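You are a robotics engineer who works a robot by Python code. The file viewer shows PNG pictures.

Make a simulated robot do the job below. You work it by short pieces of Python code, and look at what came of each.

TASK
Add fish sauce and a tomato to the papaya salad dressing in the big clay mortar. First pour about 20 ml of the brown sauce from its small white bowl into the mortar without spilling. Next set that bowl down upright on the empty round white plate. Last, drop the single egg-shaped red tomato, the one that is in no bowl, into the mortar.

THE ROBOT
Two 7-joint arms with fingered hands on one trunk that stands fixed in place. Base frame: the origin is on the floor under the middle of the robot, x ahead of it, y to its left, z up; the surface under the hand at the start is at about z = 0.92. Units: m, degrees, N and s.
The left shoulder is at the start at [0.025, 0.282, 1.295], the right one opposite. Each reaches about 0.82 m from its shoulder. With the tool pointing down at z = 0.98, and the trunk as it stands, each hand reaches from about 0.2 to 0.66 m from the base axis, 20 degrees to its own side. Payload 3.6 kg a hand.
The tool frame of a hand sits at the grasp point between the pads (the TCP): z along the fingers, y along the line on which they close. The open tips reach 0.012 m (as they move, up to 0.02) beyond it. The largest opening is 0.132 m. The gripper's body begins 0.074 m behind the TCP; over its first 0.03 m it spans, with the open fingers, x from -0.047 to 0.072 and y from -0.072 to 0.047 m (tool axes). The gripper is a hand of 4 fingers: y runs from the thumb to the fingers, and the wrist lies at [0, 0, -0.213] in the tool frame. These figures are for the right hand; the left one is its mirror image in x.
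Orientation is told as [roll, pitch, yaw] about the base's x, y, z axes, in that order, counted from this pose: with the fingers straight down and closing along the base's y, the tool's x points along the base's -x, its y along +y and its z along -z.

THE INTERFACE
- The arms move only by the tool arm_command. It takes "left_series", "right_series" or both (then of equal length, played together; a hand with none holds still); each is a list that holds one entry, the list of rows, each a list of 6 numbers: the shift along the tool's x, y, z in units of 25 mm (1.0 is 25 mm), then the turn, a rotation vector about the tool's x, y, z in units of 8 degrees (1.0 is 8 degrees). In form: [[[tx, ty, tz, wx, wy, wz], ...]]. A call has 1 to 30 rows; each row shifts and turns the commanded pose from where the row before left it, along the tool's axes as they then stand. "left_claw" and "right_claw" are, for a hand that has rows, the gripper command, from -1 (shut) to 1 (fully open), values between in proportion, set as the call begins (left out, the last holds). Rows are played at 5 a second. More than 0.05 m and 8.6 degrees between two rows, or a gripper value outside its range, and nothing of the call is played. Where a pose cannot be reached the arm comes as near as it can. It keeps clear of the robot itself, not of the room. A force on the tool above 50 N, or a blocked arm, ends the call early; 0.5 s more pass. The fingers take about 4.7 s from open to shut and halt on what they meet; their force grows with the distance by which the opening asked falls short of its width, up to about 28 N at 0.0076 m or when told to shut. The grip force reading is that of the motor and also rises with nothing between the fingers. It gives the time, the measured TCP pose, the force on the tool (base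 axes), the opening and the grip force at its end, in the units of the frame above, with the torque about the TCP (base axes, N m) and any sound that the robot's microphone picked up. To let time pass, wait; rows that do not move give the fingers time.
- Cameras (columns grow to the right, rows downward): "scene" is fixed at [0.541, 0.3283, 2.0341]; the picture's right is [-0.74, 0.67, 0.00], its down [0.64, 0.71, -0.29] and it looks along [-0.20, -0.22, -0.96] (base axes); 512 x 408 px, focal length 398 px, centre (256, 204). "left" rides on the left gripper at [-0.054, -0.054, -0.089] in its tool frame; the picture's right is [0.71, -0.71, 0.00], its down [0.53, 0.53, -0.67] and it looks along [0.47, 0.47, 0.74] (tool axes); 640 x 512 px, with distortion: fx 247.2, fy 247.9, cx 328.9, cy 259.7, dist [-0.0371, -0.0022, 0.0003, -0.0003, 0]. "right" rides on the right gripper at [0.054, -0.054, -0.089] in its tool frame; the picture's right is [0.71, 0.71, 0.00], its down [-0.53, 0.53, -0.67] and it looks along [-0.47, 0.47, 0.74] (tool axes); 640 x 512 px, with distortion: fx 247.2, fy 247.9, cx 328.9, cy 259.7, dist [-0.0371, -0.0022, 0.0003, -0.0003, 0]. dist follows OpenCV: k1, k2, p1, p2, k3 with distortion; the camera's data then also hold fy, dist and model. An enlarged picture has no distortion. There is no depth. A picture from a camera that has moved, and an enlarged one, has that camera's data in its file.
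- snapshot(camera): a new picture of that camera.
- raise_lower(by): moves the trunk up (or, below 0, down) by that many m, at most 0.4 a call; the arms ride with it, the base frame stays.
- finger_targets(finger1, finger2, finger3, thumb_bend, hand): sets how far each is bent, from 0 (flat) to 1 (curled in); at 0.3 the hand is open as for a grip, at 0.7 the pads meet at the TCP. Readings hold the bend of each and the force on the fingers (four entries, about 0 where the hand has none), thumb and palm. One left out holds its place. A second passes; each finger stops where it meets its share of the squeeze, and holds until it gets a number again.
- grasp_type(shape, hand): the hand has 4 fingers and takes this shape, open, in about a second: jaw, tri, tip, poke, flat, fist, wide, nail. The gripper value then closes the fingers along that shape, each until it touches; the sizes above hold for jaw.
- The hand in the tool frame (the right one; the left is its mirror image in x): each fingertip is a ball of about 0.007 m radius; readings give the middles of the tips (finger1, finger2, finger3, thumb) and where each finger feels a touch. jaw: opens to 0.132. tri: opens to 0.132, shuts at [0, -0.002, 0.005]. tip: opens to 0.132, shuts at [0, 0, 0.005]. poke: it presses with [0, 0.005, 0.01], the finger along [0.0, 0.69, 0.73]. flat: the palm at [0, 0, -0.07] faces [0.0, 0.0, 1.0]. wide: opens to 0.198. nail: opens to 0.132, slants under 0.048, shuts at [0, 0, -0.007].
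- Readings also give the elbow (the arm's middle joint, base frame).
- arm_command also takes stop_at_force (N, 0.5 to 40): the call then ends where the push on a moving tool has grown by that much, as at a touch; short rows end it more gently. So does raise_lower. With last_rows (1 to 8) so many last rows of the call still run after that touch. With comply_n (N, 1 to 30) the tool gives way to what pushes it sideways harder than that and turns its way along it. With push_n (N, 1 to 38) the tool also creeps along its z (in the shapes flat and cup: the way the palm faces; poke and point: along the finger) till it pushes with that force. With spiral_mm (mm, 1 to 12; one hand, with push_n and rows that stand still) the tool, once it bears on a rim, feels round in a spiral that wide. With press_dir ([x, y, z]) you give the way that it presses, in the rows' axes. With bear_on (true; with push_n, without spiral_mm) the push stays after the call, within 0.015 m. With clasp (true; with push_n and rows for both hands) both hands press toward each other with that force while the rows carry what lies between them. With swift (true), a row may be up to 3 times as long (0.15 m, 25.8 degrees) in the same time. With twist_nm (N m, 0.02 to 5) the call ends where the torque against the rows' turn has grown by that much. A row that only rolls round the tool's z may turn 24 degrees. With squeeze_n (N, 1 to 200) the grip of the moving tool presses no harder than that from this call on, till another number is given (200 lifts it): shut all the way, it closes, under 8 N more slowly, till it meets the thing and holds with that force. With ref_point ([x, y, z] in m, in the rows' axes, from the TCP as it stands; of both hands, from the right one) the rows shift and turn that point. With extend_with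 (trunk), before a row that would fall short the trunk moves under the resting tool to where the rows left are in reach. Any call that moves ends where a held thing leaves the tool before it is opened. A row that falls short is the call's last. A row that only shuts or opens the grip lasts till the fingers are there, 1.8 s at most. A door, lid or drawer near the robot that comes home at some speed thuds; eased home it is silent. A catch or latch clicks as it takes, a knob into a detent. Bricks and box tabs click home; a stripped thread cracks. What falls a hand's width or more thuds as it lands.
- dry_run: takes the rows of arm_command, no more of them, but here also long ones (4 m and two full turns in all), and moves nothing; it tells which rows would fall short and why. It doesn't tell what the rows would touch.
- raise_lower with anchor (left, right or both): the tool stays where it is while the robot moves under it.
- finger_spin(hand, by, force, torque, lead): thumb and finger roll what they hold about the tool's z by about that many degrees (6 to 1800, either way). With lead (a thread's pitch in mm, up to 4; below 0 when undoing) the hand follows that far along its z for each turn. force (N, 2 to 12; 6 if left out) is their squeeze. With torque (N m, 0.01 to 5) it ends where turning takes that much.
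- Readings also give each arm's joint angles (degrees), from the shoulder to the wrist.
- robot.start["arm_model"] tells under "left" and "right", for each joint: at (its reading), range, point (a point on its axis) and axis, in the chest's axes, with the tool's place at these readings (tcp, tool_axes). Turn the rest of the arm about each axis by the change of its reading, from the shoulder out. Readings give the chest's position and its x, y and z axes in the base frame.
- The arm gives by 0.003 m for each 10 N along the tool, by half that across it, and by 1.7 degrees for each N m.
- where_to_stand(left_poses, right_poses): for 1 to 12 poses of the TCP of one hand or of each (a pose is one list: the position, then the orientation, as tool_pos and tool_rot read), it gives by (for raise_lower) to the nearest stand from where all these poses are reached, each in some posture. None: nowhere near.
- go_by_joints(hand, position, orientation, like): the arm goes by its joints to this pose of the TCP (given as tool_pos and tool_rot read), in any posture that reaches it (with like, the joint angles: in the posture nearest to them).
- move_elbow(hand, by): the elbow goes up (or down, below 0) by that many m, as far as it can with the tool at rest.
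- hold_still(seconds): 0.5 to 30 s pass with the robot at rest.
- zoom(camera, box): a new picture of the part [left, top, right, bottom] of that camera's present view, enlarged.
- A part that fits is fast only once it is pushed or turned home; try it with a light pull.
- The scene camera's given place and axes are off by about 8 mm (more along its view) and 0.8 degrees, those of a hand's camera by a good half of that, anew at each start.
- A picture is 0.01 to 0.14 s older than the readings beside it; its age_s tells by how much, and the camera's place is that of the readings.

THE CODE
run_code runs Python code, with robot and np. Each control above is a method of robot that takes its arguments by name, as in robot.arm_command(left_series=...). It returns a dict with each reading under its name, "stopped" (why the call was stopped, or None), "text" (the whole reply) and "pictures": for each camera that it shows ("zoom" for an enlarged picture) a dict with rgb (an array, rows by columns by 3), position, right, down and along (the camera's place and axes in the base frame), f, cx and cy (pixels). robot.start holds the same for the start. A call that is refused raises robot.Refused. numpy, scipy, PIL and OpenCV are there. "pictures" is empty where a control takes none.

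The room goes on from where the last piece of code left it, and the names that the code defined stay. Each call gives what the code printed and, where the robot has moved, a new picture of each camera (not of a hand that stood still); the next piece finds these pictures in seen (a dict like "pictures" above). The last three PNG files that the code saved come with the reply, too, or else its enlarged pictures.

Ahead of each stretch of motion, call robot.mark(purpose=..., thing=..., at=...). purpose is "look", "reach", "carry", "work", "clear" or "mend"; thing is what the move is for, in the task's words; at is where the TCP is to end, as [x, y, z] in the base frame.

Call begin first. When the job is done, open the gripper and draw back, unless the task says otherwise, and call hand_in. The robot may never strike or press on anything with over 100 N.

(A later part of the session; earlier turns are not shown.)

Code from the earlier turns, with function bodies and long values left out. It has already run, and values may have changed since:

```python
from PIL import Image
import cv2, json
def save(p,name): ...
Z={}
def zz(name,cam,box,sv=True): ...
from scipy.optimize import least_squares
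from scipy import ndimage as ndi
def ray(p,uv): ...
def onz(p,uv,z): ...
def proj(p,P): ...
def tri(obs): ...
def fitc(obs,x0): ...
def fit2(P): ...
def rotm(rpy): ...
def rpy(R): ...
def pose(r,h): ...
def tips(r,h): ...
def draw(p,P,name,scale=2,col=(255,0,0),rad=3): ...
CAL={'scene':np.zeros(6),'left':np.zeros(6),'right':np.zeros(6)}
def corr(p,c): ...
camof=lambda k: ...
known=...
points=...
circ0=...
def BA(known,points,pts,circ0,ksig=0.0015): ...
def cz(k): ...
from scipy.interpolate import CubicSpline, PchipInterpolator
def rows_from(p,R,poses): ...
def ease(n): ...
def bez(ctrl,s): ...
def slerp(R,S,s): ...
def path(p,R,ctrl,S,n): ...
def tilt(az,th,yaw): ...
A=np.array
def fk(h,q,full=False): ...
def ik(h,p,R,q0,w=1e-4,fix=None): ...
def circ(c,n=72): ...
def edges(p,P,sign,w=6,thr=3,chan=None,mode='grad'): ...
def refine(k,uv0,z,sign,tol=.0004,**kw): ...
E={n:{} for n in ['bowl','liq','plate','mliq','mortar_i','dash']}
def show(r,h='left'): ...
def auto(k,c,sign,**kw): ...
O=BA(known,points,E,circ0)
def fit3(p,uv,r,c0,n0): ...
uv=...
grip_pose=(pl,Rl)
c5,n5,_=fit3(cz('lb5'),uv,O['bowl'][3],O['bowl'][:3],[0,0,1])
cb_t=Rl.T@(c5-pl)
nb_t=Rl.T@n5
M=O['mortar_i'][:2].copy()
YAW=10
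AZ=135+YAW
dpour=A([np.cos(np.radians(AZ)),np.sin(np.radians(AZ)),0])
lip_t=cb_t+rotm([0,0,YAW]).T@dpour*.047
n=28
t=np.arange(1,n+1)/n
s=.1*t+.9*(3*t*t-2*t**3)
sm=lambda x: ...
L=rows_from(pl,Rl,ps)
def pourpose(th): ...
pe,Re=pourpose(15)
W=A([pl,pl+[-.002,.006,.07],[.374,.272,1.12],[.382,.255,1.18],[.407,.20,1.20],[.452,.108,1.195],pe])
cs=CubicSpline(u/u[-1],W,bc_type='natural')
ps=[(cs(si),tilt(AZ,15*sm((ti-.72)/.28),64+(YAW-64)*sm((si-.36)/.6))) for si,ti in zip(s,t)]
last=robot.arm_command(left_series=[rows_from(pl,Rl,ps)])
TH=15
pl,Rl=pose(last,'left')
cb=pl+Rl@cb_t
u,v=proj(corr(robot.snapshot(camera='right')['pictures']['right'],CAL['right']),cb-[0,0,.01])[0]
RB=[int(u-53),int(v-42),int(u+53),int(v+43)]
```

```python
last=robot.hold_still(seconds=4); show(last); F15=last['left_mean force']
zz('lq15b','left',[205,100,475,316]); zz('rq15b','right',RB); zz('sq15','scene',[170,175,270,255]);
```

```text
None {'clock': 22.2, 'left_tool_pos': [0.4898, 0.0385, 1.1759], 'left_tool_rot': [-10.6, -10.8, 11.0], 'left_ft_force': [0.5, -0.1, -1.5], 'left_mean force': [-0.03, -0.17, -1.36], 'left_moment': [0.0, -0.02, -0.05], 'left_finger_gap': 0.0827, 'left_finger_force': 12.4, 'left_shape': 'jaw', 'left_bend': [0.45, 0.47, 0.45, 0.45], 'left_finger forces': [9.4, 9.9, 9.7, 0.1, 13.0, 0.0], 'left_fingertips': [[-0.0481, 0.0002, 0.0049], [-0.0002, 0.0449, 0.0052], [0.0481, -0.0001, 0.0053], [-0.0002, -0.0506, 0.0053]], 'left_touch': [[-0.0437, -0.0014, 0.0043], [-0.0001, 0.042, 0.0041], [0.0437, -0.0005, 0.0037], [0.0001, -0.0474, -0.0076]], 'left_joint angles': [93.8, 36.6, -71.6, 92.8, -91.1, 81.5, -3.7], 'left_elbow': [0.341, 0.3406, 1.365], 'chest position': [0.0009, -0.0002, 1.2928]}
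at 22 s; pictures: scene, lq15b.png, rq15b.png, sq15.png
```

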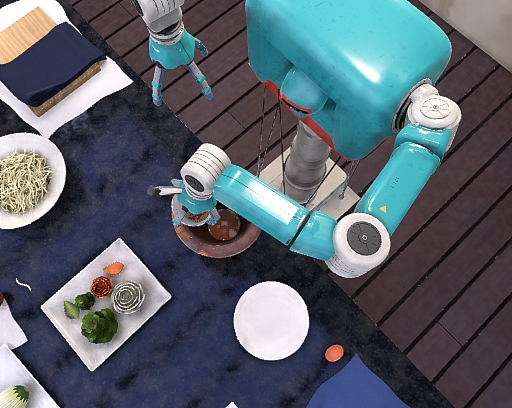

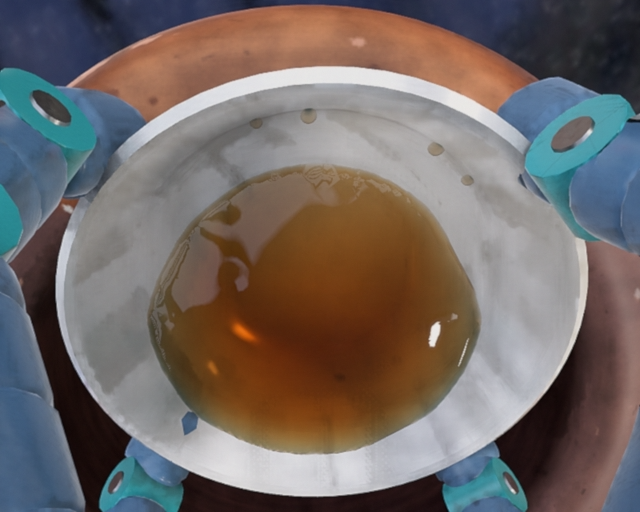

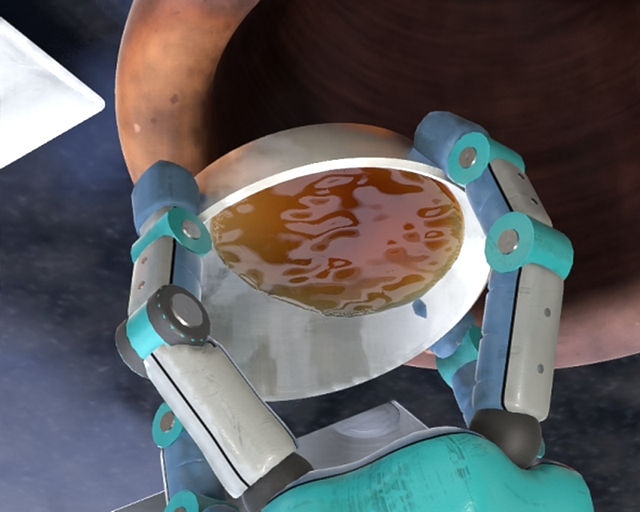

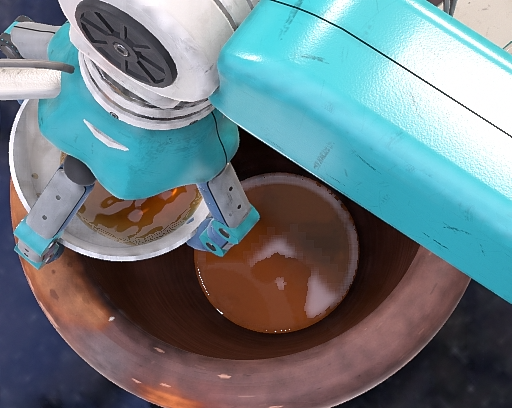

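```python
pl,Rl=pose(last,'left')
def circ3(c,n,r,m=120):
    e1=np.cross(n,[.3,.9,.1]); e1/=np.linalg.norm(e1); e2=np.cross(n,e1); t=np.linspace(0,2*np.pi,m,endpoint=False)
    return c+r*(np.outer(np.cos(t),e1)+np.outer(np.sin(t),e2))
RB0=O['bowl'][3]
p=cz('lq15b'); uv=edges(p,circ3(pl+Rl@cb_t,Rl@nb_t,RB0),-1,thr=12,w=4)
c,nn,e=fit3(p,uv,RB0,pl+Rl@cb_t,Rl@nb_t); print(len(uv),c,nn,e,'tilt',np.degrees(np.arccos(nn[2])),np.degrees(np.arctan2(nn[1],nn[0])),Rl.T@(c-pl),Rl.T@nn)
q=cz('rq15b')
uvr=[(200,214),(250,184),(300,165),(350,157),(400,160),(430,169),(494,255),(480,295),(440,340),(400,366),(350,386),(300,397),(270,400)]
c2,n2,e=fit3(q,uvr,RB0,c,nn); uvr=edges(q,circ3(c2,n2,RB0),-1,thr=12,w=3); c2,n2,e=fit3(q,uvr,RB0,c2,n2); print(len(uvr),c2,n2,e,np.degrees(np.arccos(n2[2])))
def liqmask(p,thr=14):
    im=np.asarray(p['rgb']).astype(float); g=ndi.gaussian_filter(im[...,0]-im[...,2],1); return g>thr
def outline(p,c,n,thr=8):
    m=liqmask(p,thr); inb=np.zeros(m.shape,np.uint8); cv2.fillPoly(inb,[np.round(proj(p,circ3(c,n,.0478))).astype(np.int32)],1)
    m=ndi.binary_opening(ndi.binary_fill_holes(ndi.binary_closing(m&(inb>0),iterations=2)),iterations=5); lb,k=ndi.label(m); m=lb==(1+np.argmax(ndi.sum(m,lb,range(1,k+1))))
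    return cv2.findContours(m.astype(np.uint8),cv2.RETR_EXTERNAL,cv2.CHAIN_APPROX_NONE)[0][0][::8,0,:].astype(float)
ol=outline(p,c,nn,14)
im=np.asarray(p['rgb']).astype(np.uint8).copy()
for x,y in ol: cv2.circle(im,(int(x),int(y)),1,(255,0,0),-1)
Image.fromarray(im).save('a.png')
def rz(P,c,n): d=P-c; h=d@n; return np.c_[np.linalg.norm(d-np.outer(h,n),axis=1),h]*1e3
class Plot:
    def __init__(s):
        s.im=np.full((900,1100,3),255,np.uint8)
        for r in range(0,55,5): cv2.line(s.im,s.xy(r,5),s.xy(r,-40),(220,220,220)); cv2.putText(s.im,str(r),s.xy(r,3.5),0,.5,(0,0,0))
        for z in range(0,-45,-5): cv2.line(s.im,s.xy(0,z),s.xy(55,z),(220,220,220)); cv2.putText(s.im,str(z),s.xy(0.3,z),0,.5,(0,0,0))
    def xy(s,r,z): return (int(round(r*20)),int(round(100-z*20)))
    def pts(s,X,col):
        for r,z in X: cv2.circle(s.im,s.xy(r,z),2,col,-1)
    def line(s,X,col): cv2.polylines(s.im,[A([s.xy(*x) for x in X],np.int32)],False,col)
    def save(s,n): Image.fromarray(s.im).save(n)
g=Plot()
for d in ray(q,[(200,174),(220,158),(250,142),(280,131),(310,125),(340,123),(370,125),(400,132),(413,138)]):
    g.line(rz(q['position']+np.outer(np.linspace(.32,.46,200),d),c2,n2),(120,120,120))
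for dz,col in((-.018,(255,0,0)),(-.020,(0,160,0)),(-.022,(0,0,255))): g.pts(rz(onz(p,ol,c[2]+dz),c,nn),col)
g.line([(46,0),(37.7,-16.5)],(0,0,0)); g.save('b.png')
```

```text
27 [0.4865 0.0406 1.18  ] [-0.2435  0.1492  0.9584] 0.05200695015105175 tilt 16.590745431514502 148.50576524600407 [ 0.002   0.0018 -0.005 ] [ 0.0272  0.0092 -0.9996]
69 [0.4928 0.0482 1.1742] [-0.2348  0.1391  0.9621] 0.3191326807504835 15.834086798240733
at 22 s; pictures: a.png, b.png
```

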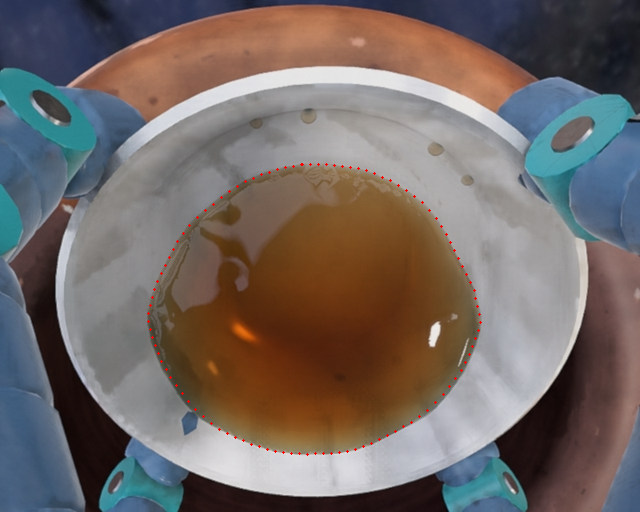

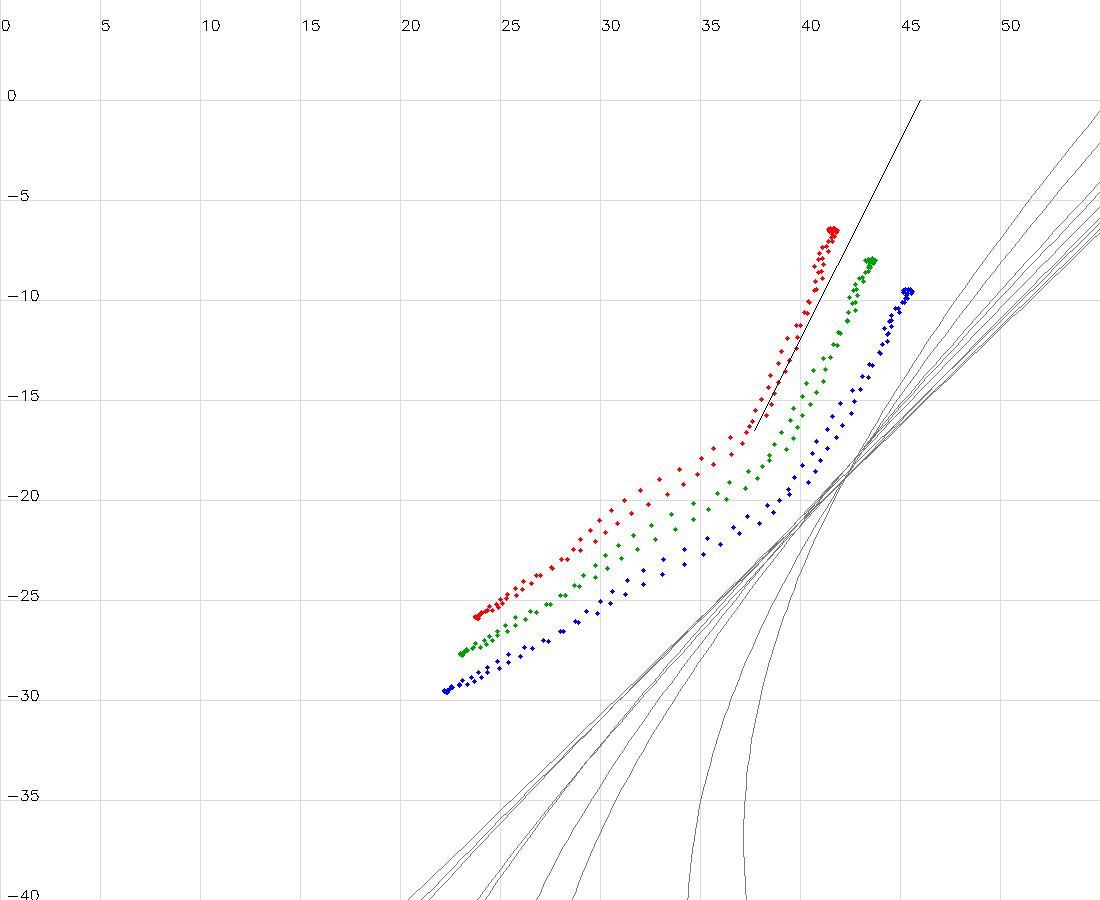

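```python
def overlay(p,curves,name,scale=2):
    im=cv2.resize(np.asarray(p['rgb']).astype(np.uint8),None,fx=scale,fy=scale,interpolation=cv2.INTER_CUBIC)
    for uv,col in curves:
        for u,v in uv: cv2.circle(im,(int(round((u+.5)*scale-.5)),int(round((v+.5)*scale-.5))),1,col,-1)
    Image.fromarray(im).save(name)
p=cz('lq15b'); c0=pl+Rl@cb_t; n0=Rl@nb_t
uv=edges(p,circ3(c,nn,RB0),-1,thr=10,w=7); c,nn,e=fit3(p,uv,RB0,c,nn); print(len(uv),c,nn,e,Rl.T@(c-pl),Rl.T@nn)
overlay(p,[(proj(p,circ3(c0,n0,RB0)),(0,255,0)),(proj(p,circ3(c,nn,RB0)),(255,0,0)),(uv,(0,0,255))],'a.png')
overlay(q,[(proj(q,circ3(c,nn,RB0)),(255,0,0)),(proj(q,circ3(c2,n2,RB0)),(0,255,0)),(uvr,(0,0,255))],'b.png')
for k,(P_,R_) in (('lb5',grip_pose),('lq15b',(pl,Rl))):
    z=Z[k]; print(R_.T@(z['position']-P_),R_.T@z['right'],R_.T@z['along'],z['f'],z['cx'],z['cy'])
```

```text
87 [0.4863 0.0407 1.1813] [-0.2231  0.1671  0.9604] 0.19752076359136692 [ 0.002   0.0017 -0.0063] [ 0.0039  0.0231 -0.9997]
[-0.0544 -0.0511 -0.0873] [ 0.7068 -0.7074 -0.0009] [0.4729 0.4715 0.7444] 568.2 292.6 379.7
[-0.0528 -0.0512 -0.089 ] [ 0.707  -0.7073  0.0012] [0.4709 0.4719 0.7453] 568.2 292.6 379.7
at 22 s; pictures: a.png, b.png
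```

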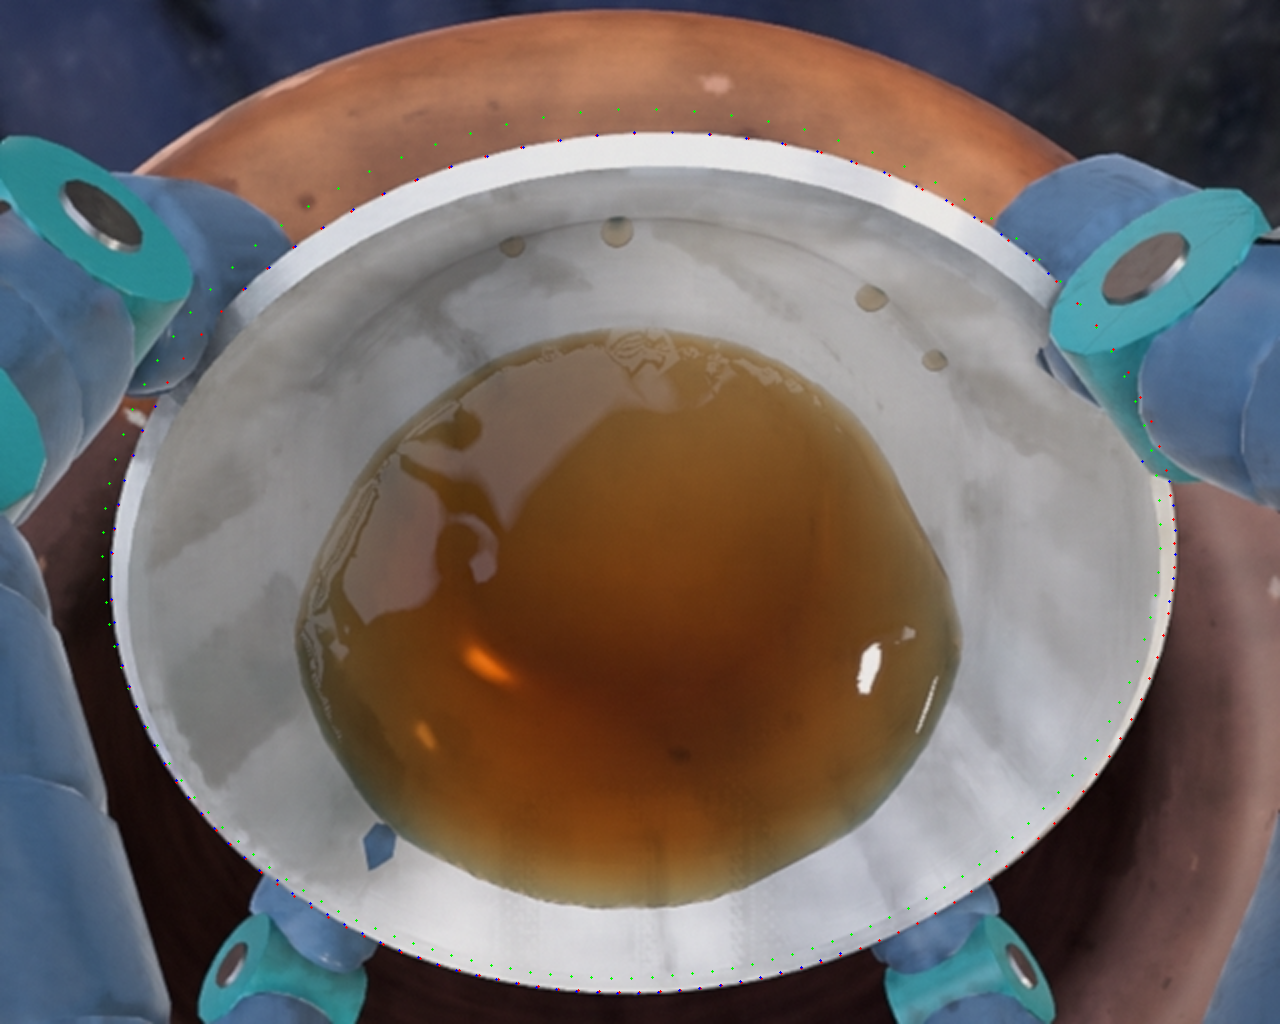

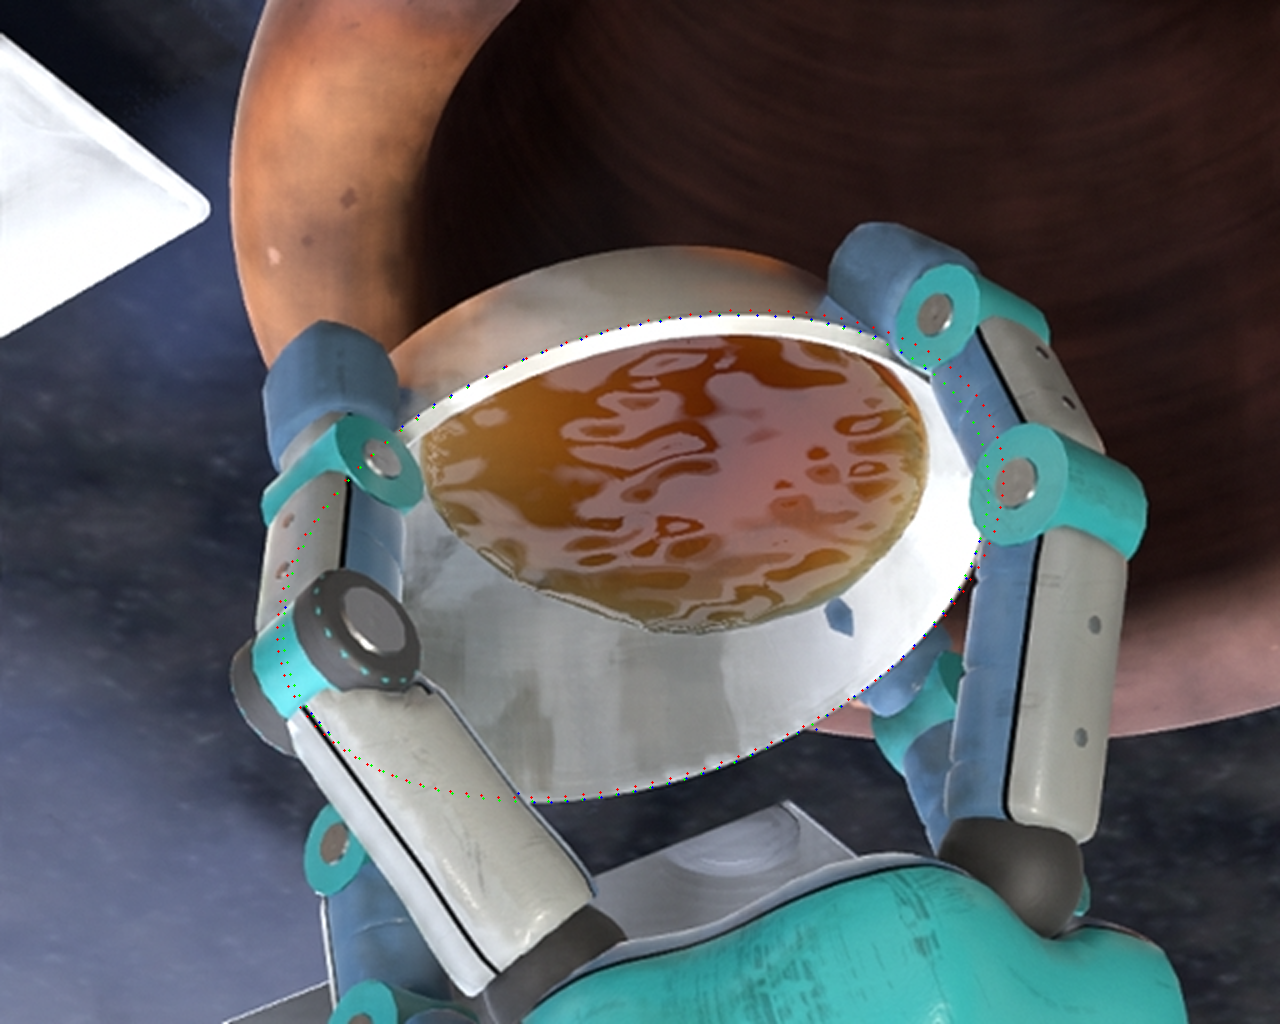

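```python
Ac=lambda p:np.c_[p['right'],p['down'],p['along']]
c_cam=Ac(p).T@(c-p['position']); n_cam=Ac(p).T@nn
def bowlpose(p): return p['position']+Ac(p)@c_cam,Ac(p)@n_cam
def alignq(q,c,n,w=6):
    q=dict(q)
    for it in range(2):
        uv=edges(q,circ3(c,n,RB0),-1,thr=12,w=w if it==0 else 3); d=ray(q,uv)
        def res(x):
            o=q['position']+x[0]*q['right']+x[1]*q['down']; t=((c-o)@n)/(d@n); return (np.linalg.norm(o+d*t[:,None]-c,axis=1)-RB0)*1e3
        s=least_squares(res,[0,0],loss='cauchy',f_scale=.3); q['position']=q['position']+s.x[0]*q['right']+s.x[1]*q['down']
    print('align',np.median(abs(s.fun)),len(uv)); return q
qa=alignq(q,c,nn)
orr=A([(426,480),(450,522),(500,566),(560,600),(620,622),(690,635),(760,626),(820,603),(880,555),(920,495),(929,455),(920,405)])/2-.25
g=Plot()
for d in ray(qa,[(200,174),(220,158),(250,142),(280,131),(310,125),(340,123),(370,125),(400,132),(413,138)]):
    g.line(rz(qa['position']+np.outer(np.linspace(.32,.46,200),d),c,nn),(120,120,120))
for dz,col in((-.017,(255,0,0)),(-.0185,(0,160,0)),(-.020,(0,0,255))):
    g.pts(rz(onz(p,ol,c[2]+dz),c,nn),col); g.line(rz(onz(qa,orr,c[2]+dz),c,nn),col)
g.line([(46,0),(37.7,-16.5)],(0,0,0))
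for uv_ in [(330,109),(308,116),(435,149),(467,180),(189,423)]:
    g.line(rz(p['position']+np.outer(np.linspace(.08,.16,200),ray(p,uv_)[0]),c,nn),(255,0,255))
g.line(rz(qa['position']+np.outer(np.linspace(.32,.46,200),ray(qa,(419.5,308))[0]),c,nn),(0,200,200))
X,e=tri([(p,(189.5,423)),(qa,(419.5,308))]); print(rz(X[None],c,nn),e)
# bright ring at the floor's edge
p3=cz('lb3')
for z in np.arange(-.034,-.022,.002): print(round(z,3),fit2(onz(p3,[(224,260),(403,258),(315,182),(310,338)],O['bowl'][2]+z))-np.r_[fit2(onz(p3,E['bowl']['lb3'],O['bowl'][2]))[:2],0,0])
g.save('b.png')
```

```text
align 0.31742198586471454 67
[[41.3724 -7.2815]] [7.269389123922618e-06, 7.2693891239542434e-06]
-0.034 [-0.0051 -0.0026  0.0217  0.0001]
-0.032 [-0.004  -0.0021  0.0213  0.0001]
-0.03 [-0.0029 -0.0016  0.021   0.0001]
-0.028 [-0.0018 -0.0011  0.0206  0.0001]
-0.026 [-0.0007 -0.0006  0.0202  0.0001]
-0.024 [ 0.0004 -0.0001  0.0199  0.0001]
-0.022 [0.0015 0.0005 0.0195 0.0001]
at 22 s; pictures: b.png
```

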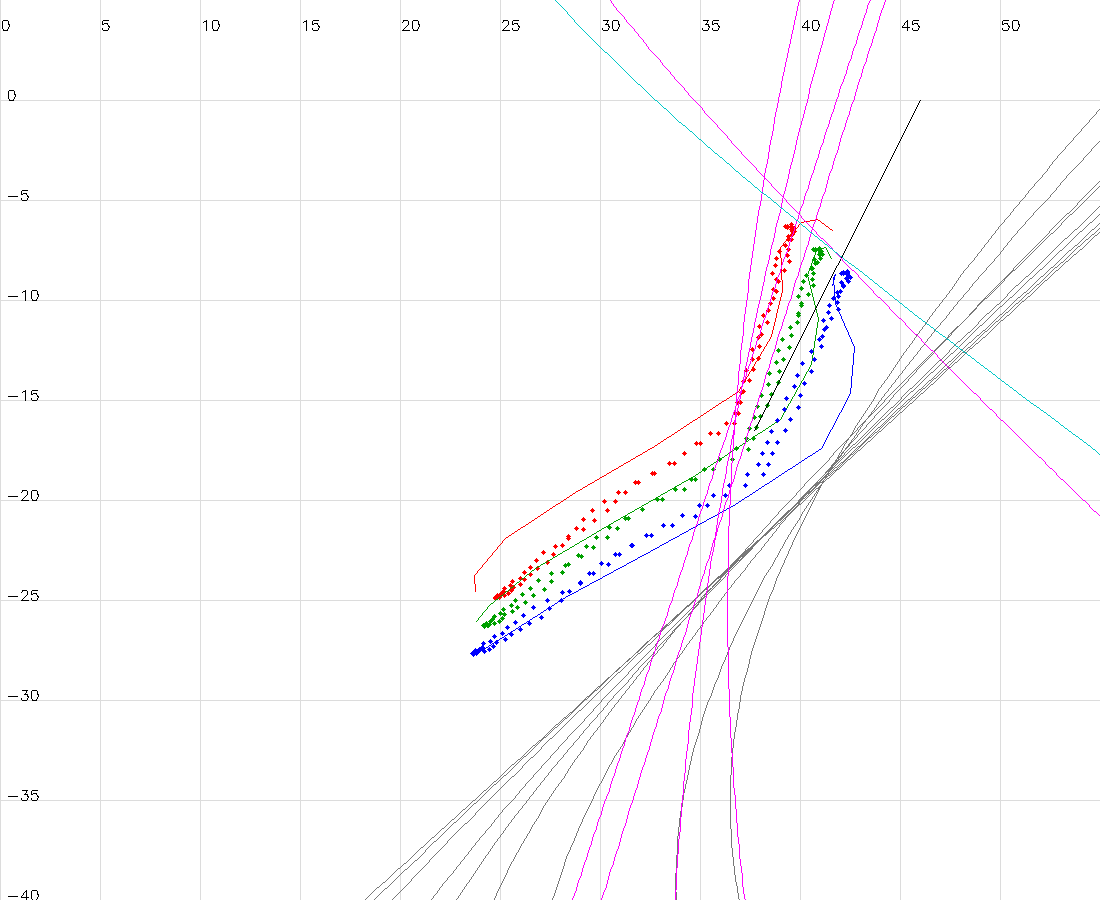

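```python
def refr(p,uv,zl,z,n=1.33):
    d=ray(p,uv); S=onz(p,uv,zl); e=d/n; e[:,2]=-np.sqrt(1-(e[:,:2]**2).sum(1)); return S+e*((z-zl)/e[:,2])[:,None]
zl=O['liq'][2]; zr=O['bowl'][2]
for name,k,uv_ in (('ring','lb3',[(224,260),(403,258),(315,182),(310,338)]),('ring','lb2',[(217,270),(240,318),(305,340),(365,318),(228,222)]),('dash','lb2',E['dash']['lb2']),('dash','rb',E['dash']['rb'])):
    pp=cz(k); cc=fit2(onz(pp,E['bowl'][k],zr))[:2]
    zs=np.arange(-.036,-.02,.0002); F=A([fit2(refr(pp,uv_,zl,zr+z)) for z in zs]); i=np.argmin(np.linalg.norm(F[:,:2]-cc,axis=1)); print(name,k,zs[i],F[i,2:],F[i,:2]-cc)
PROF=A([(0,-28.5),(19,-28.2),(21,-27.7),(25.5,-25.4),(30,-22),(38,-16.7),(42,-7.4),(46,0)])
gx,gy=np.meshgrid(np.arange(-46,46.01,.25),np.arange(-46,46.01,.25)); gr=np.hypot(gx,gy); gm=gr<=46; gx=gx[gm]; gy=gy[gm]; gr=gr[gm]
def vol(th,lev,prof=None):
    prof=PROF if prof is None else prof
    t=np.radians(th); top=np.minimum((lev+gx*np.sin(t))/np.cos(t),0); return np.clip(top-np.interp(gr,*prof.T),0,None).sum()*.0625e-3
print('V0',vol(0,-16.5),'now',np.degrees(np.arccos(nn[2])),vol(np.degrees(np.arccos(nn[2])),-18.8))
for th in range(22,58,2): print(th,[round(vol(th,-46*np.sin(np.radians(th))+h),1) for h in(0,1,2,3)])
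```

```text
ring lb3 -0.028200000000000044 [0.0199 0.0002] [ 0.0001 -0.0002]
ring lb2 -0.026000000000000058 [0.0191 0.0001] [-0.0001  0.0017]
dash lb2 -0.02580000000000006 [0.0256 0.0001] [-0. -0.]
dash rb -0.026000000000000058 [0.0257 0.0001] [-0. -0.]
V0 33.14993639642325 now 16.18756146654886 26.508331863099173
22 [np.float64(34.8), np.float64(39.0), np.float64(43.4), np.float64(47.8)]
24 [np.float64(29.6), np.float64(33.6), np.float64(37.8), np.float64(42.0)]
26 [np.float64(25.1), np.float64(28.8), np.float64(32.6), np.float64(36.6)]
28 [np.float64(21.2), np.float64(24.5), np.float64(28.1), np.float64(31.8)]
30 [np.float64(17.8), np.float64(20.9), np.float64(24.1), np.float64(27.5)]
32 [np.float64(14.8), np.float64(17.7), np.float64(20.6), np.float64(23.8)]
34 [np.float64(12.3), np.float64(14.9), np.float64(17.6), np.float64(20.5)]
36 [np.float64(10.2), np.float64(12.5), np.float64(15.0), np.float64(17.6)]
38 [np.float64(8.3), np.float64(10.4), np.float64(12.7), np.float64(15.1)]
40 [np.float64(6.7), np.float64(8.6), np.float64(10.7), np.float64(12.9)]
42 [np.float64(5.3), np.float64(7.0), np.float64(8.9), np.float64(11.0)]
44 [np.float64(4.1), np.float64(5.7), np.float64(7.4), np.float64(9.3)]
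46 [np.float64(3.1), np.float64(4.5), np.float64(6.1), np.float64(7.8)]
48 [np.float64(2.3), np.float64(3.5), np.float64(4.9), np.float64(6.5)]
50 [np.float64(1.6), np.float64(2.7), np.float64(3.9), np.float64(5.4)]
52 [np.float64(1.1), np.float64(2.0), np.float64(3.1), np.float64(4.4)]
54 [np.float64(0.8), np.float64(1.5), np.float64(2.5), np.float64(3.6)]
56 [np.float64(0.5), np.float64(1.1), np.float64(1.9), np.float64(2.9)]
at 22 s; pictures: none, as the robot has not moved
```

```python
FW={15:[]}
for i in range(3):
    last=robot.hold_still(seconds=10); FW[15].append(last['left_mean force']); print(last['left_mean force'],last['right_mean force'])
```

```text
[-0.01, -0.02, -1.14] [0.03, -0.07, 0.03]
[0.03, -0.06, -1.21] [0.03, 0.11, -0.06]
[-0.11, -0.06, -1.24] [-0.05, 0.03, 0.0]
at 52 s; pictures: scene
```

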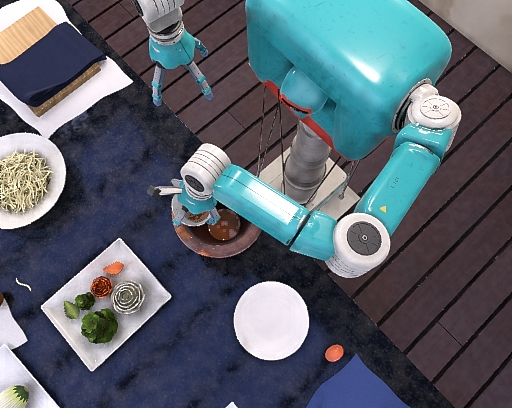

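```python
last=robot.hold_still(seconds=30); FW[15]+= [last['left_mean force']]*3; print(last['left_mean force'])
def tilt_to(th,n):
    global TH,last
    a=TH+(th-TH)*ease(n); rows=rows_from(*pourpose(TH),[pourpose(x) for x in a])
    last=robot.arm_command(left_series=[rows]); TH=th
    print(last['stopped'],last['left_tool_pos'],pourpose(th)[0],last['left_tool_rot'],last['left_ft_force'],last['left_joint angles'])
def look3(tag):
    zz('lq'+tag,'left',[195,110,485,342]); zz('rq'+tag,'right',[262,240,388,341]); zz('sq'+tag,'scene',[183,191,265,257])
robot.mark(purpose='work',thing='pour the brown sauce into the mortar',at=[float(v) for v in pourpose(29)[0]])
tilt_to(29,12); look3('29')
```

```text
[0.01, -0.01, -1.1]
None [0.4879, 0.042, 1.1764] [0.4885 0.0405 1.1753] [-21.6, -20.0, 14.2] [0.3, 0.2, -1.5] [89.7, 43.4, -70.8, 106.9, -104.3, 71.7, 5.5]
at 88 s; pictures: scene, left, lq29.png, rq29.png, sq29.png
```

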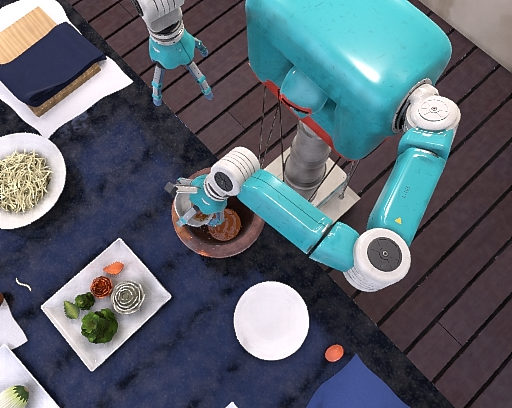

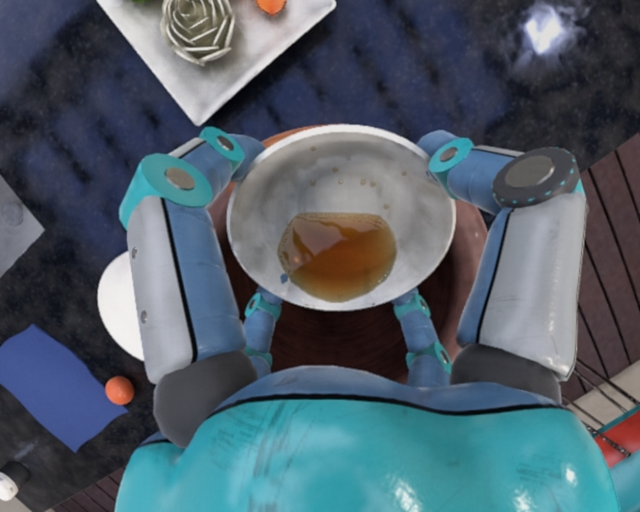

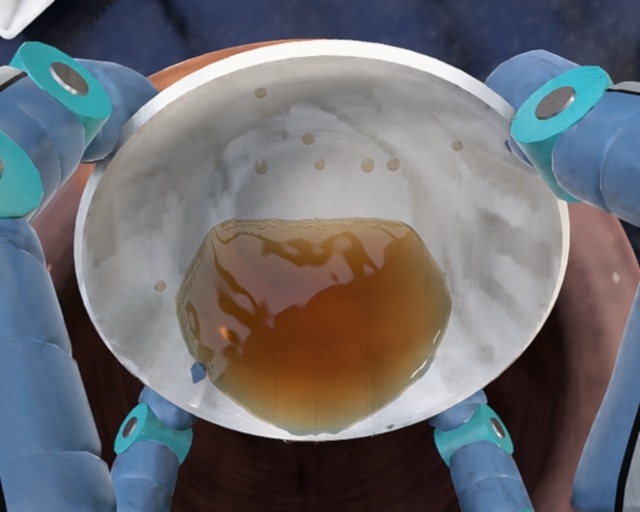

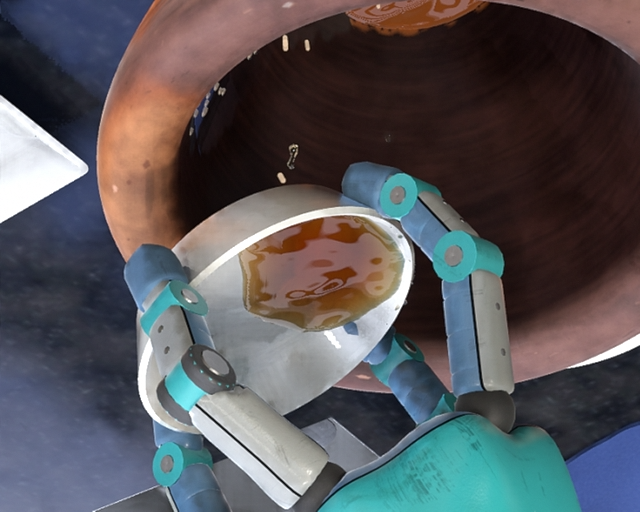

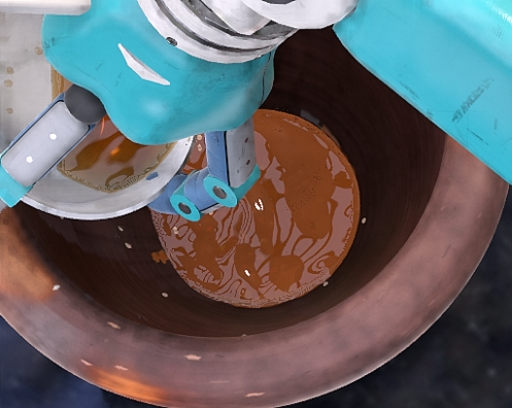

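```python
def sdist(X,prof):
    a=prof[:-1];b=prof[1:];d=b-a;t=np.clip(((X[:,None]-a)*d).sum(2)/(d*d).sum(1),0,1); v=X[:,None]-(a+t[...,None]*d); D=np.linalg.norm(v,axis=2); i=D.argmin(1); j=np.arange(len(X))
    return D[j,i]*np.sign(d[i,0]*v[j,i,1]-d[i,1]*v[j,i,0])
def measure(k,g=None,col=(255,0,0)):
    p=cz(k); c,n=bowlpose(p); o=outline(p,c,n,20); th=np.degrees(np.arccos(n[2]))
    s=least_squares(lambda x:sdist(rz(onz(p,o,c[2]+x[0]*1e-3),c,n),PROF),[-22.],loss='soft_l1',f_scale=.4); lev=s.x[0]
    P=onz(p,o,c[2]+lev*1e-3)
    print(k,'tilt %.1f level %.2f above lip %.2f vol %.1f rms %.2f area %.0f'%(th,lev,lev+46*np.sin(np.radians(th)),vol(th,lev),np.std(s.fun),cv2.contourArea((P[:,:2]*1e3).astype(np.float32))))
    if g: g.pts(rz(P,c,n),col)
    return o
look3('29b')
g=Plot(); g.line(PROF,(0,0,0)); measure('lq15b',g,(255,0,0)); o=measure('lq29',g,(0,0,255)); o=measure('lq29b',g,(0,160,0)); g.save('b.png')
p=cz('lq29b'); overlay(p,[(o,(255,0,0)),(proj(p,circ3(*bowlpose(p),RB0)),(0,255,0))],'a.png')
```

```text
lq15b tilt 16.2 level -19.13 above lip -6.28 vol 25.3 rms 0.42 area 3728
lq29 tilt 30.2 level -23.36 above lip -0.24 vol 16.8 rms 0.60 area 2914
lq29b tilt 30.2 level -24.99 above lip -1.88 vol 12.4 rms 0.62 area 2491
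at 94 s; pictures: sq29b.png, b.png, a.png
```

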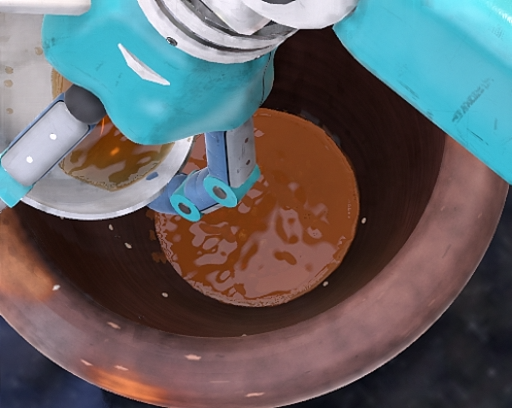

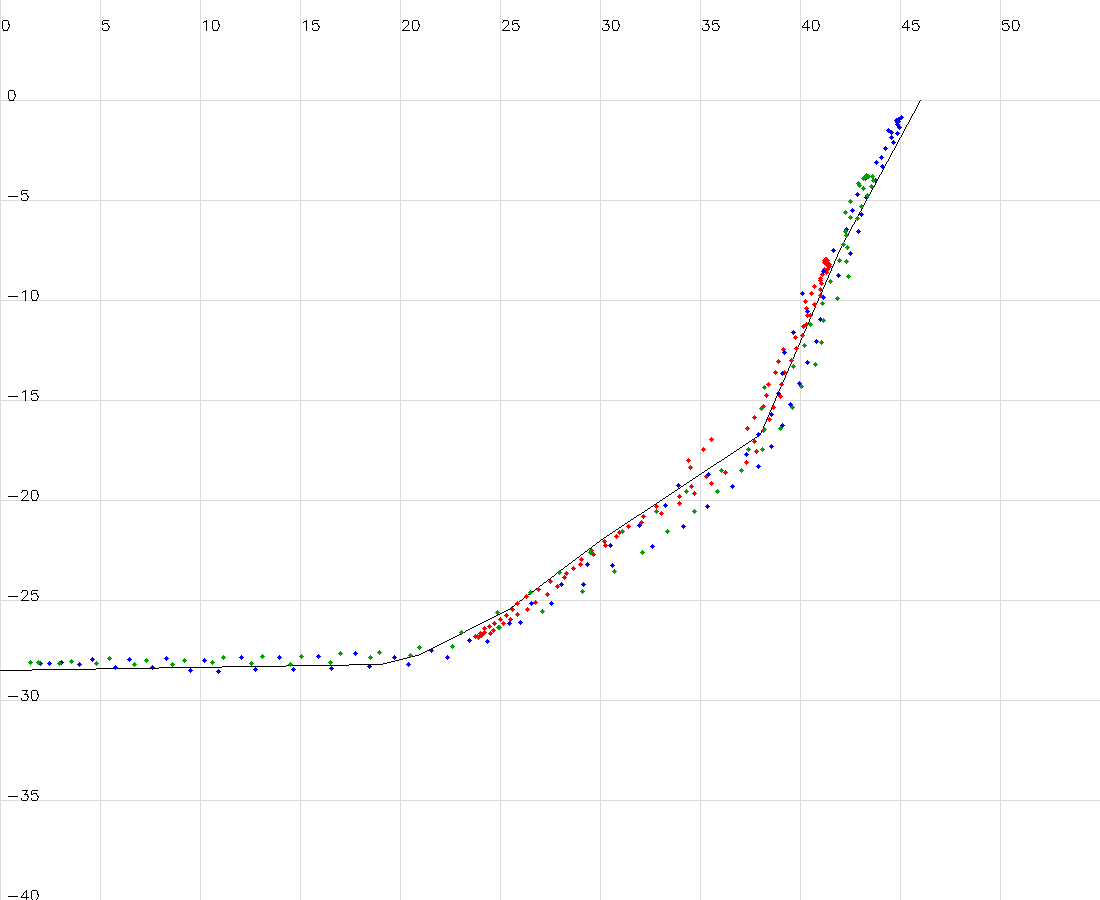

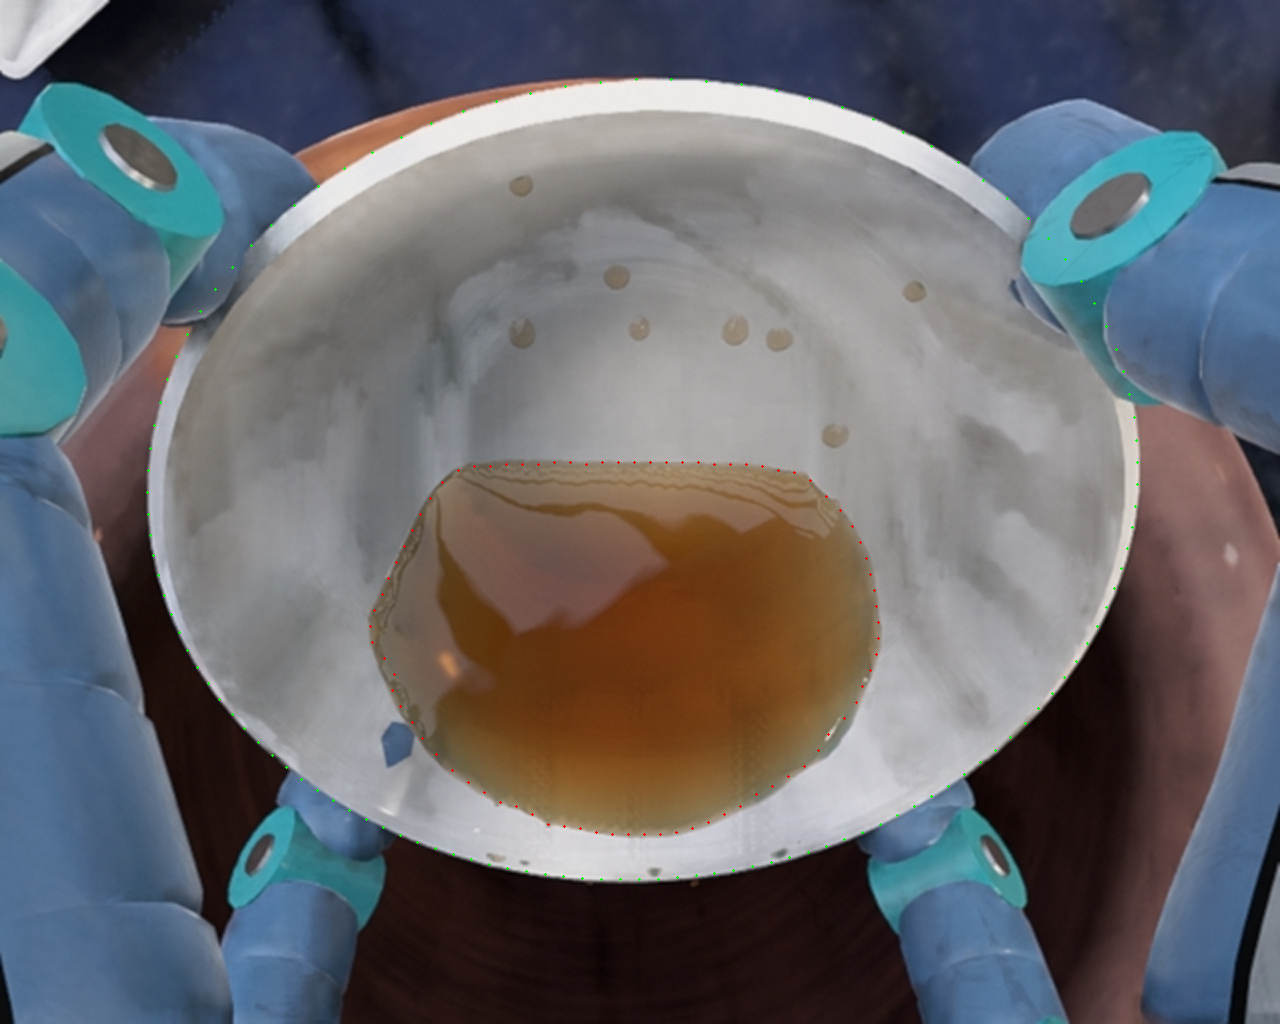

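```python
zz('lq29c','left',[195,110,485,342]); measure('lq29c');
```

```text
lq29c tilt 30.2 level -24.94 above lip -1.82 vol 12.6 rms 0.61 area 2502
at 98 s; pictures: lq29c.png
```

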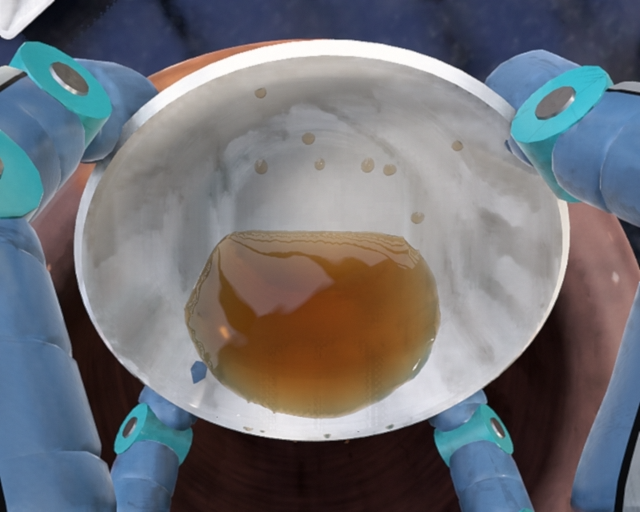

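```python
FW[29]=[]
for i in range(3):
    last=robot.hold_still(seconds=10); FW[29].append(last['left_mean force']); print(last['left_mean force'],last['right_mean force'])
look3('29d'); measure('lq29d');
```

```text
[0.12, 0.01, -1.02] [-0.02, -0.07, -0.01]
[0.02, -0.02, -1.08] [0.01, -0.1, 0.08]
[0.09, 0.01, -1.09] [0.06, -0.03, 0.06]
lq29d tilt 30.2 level -24.97 above lip -1.86 vol 12.5 rms 0.61 area 2493
at 136 s; pictures: scene, lq29d.png, rq29d.png, sq29d.png
```

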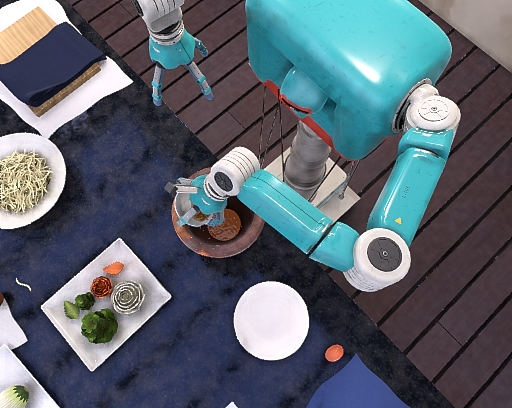

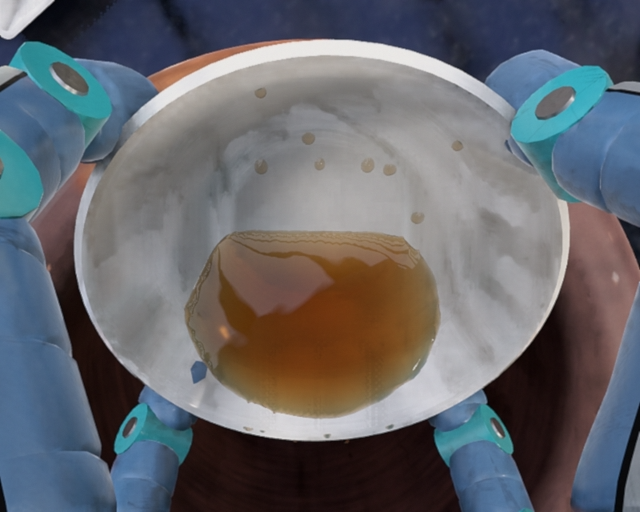

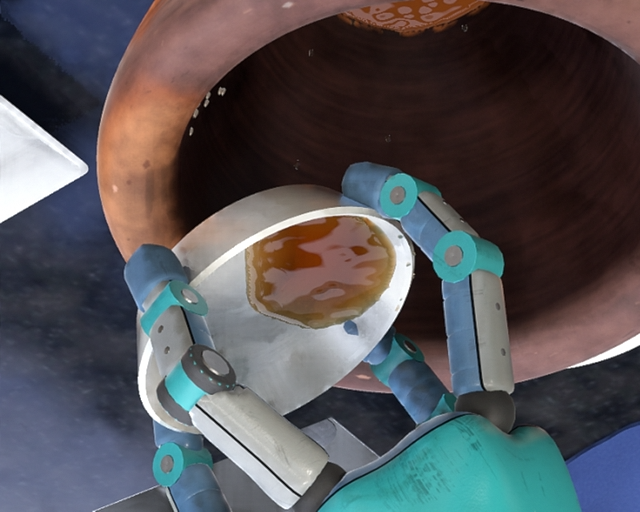

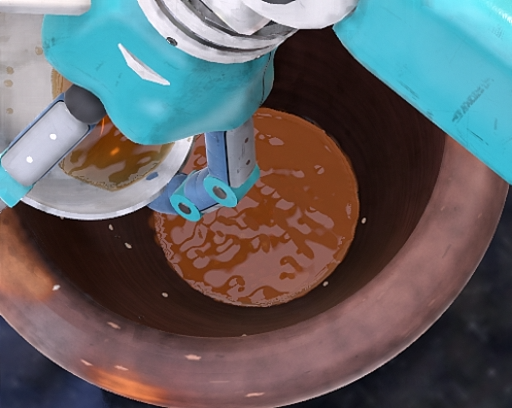

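```python
n=9; s=ease(n); a=29+3.7*s
ps=[(pourpose(x)[0]+dpour*.02*si,pourpose(x)[1]) for x,si in zip(a,s)]
robot.mark(purpose='work',thing='pour the brown sauce into the mortar',at=[float(v) for v in ps[-1][0]])
last=robot.arm_command(left_series=[rows_from(*pourpose(29),ps)]); TH=32.7; cmd=ps[-1]
for i in range(4):
    zz('lq33_%d'%i,'left',[195,110,485,342],False); measure('lq33_%d'%i)
    if i==0: zz('rq33a','right',[262,240,388,341])
    last=robot.hold_still(seconds=1); print(last['clock'])
zz('lq33','left',[195,110,485,342]); zz('rq33','right',[262,240,388,341]); measure('lq33');
```

```text
lq33_0 tilt 33.6 level -26.27 above lip -0.79 vol 10.9 rms 0.43 area 2296
142.3
lq33_1 tilt 33.7 level -27.46 above lip -1.97 vol 8.3 rms 0.44 area 1999
144.3
lq33_2 tilt 33.6 level -27.38 above lip -1.89 vol 8.5 rms 0.57 area 2038
146.4
lq33_3 tilt 33.6 level -27.30 above lip -1.81 vol 8.6 rms 0.57 area 2054
148.4
lq33 tilt 33.6 level -27.31 above lip -1.82 vol 8.6 rms 0.56 area 2052
at 150 s; pictures: scene, left, rq33a.png, lq33.png, rq33.png
```

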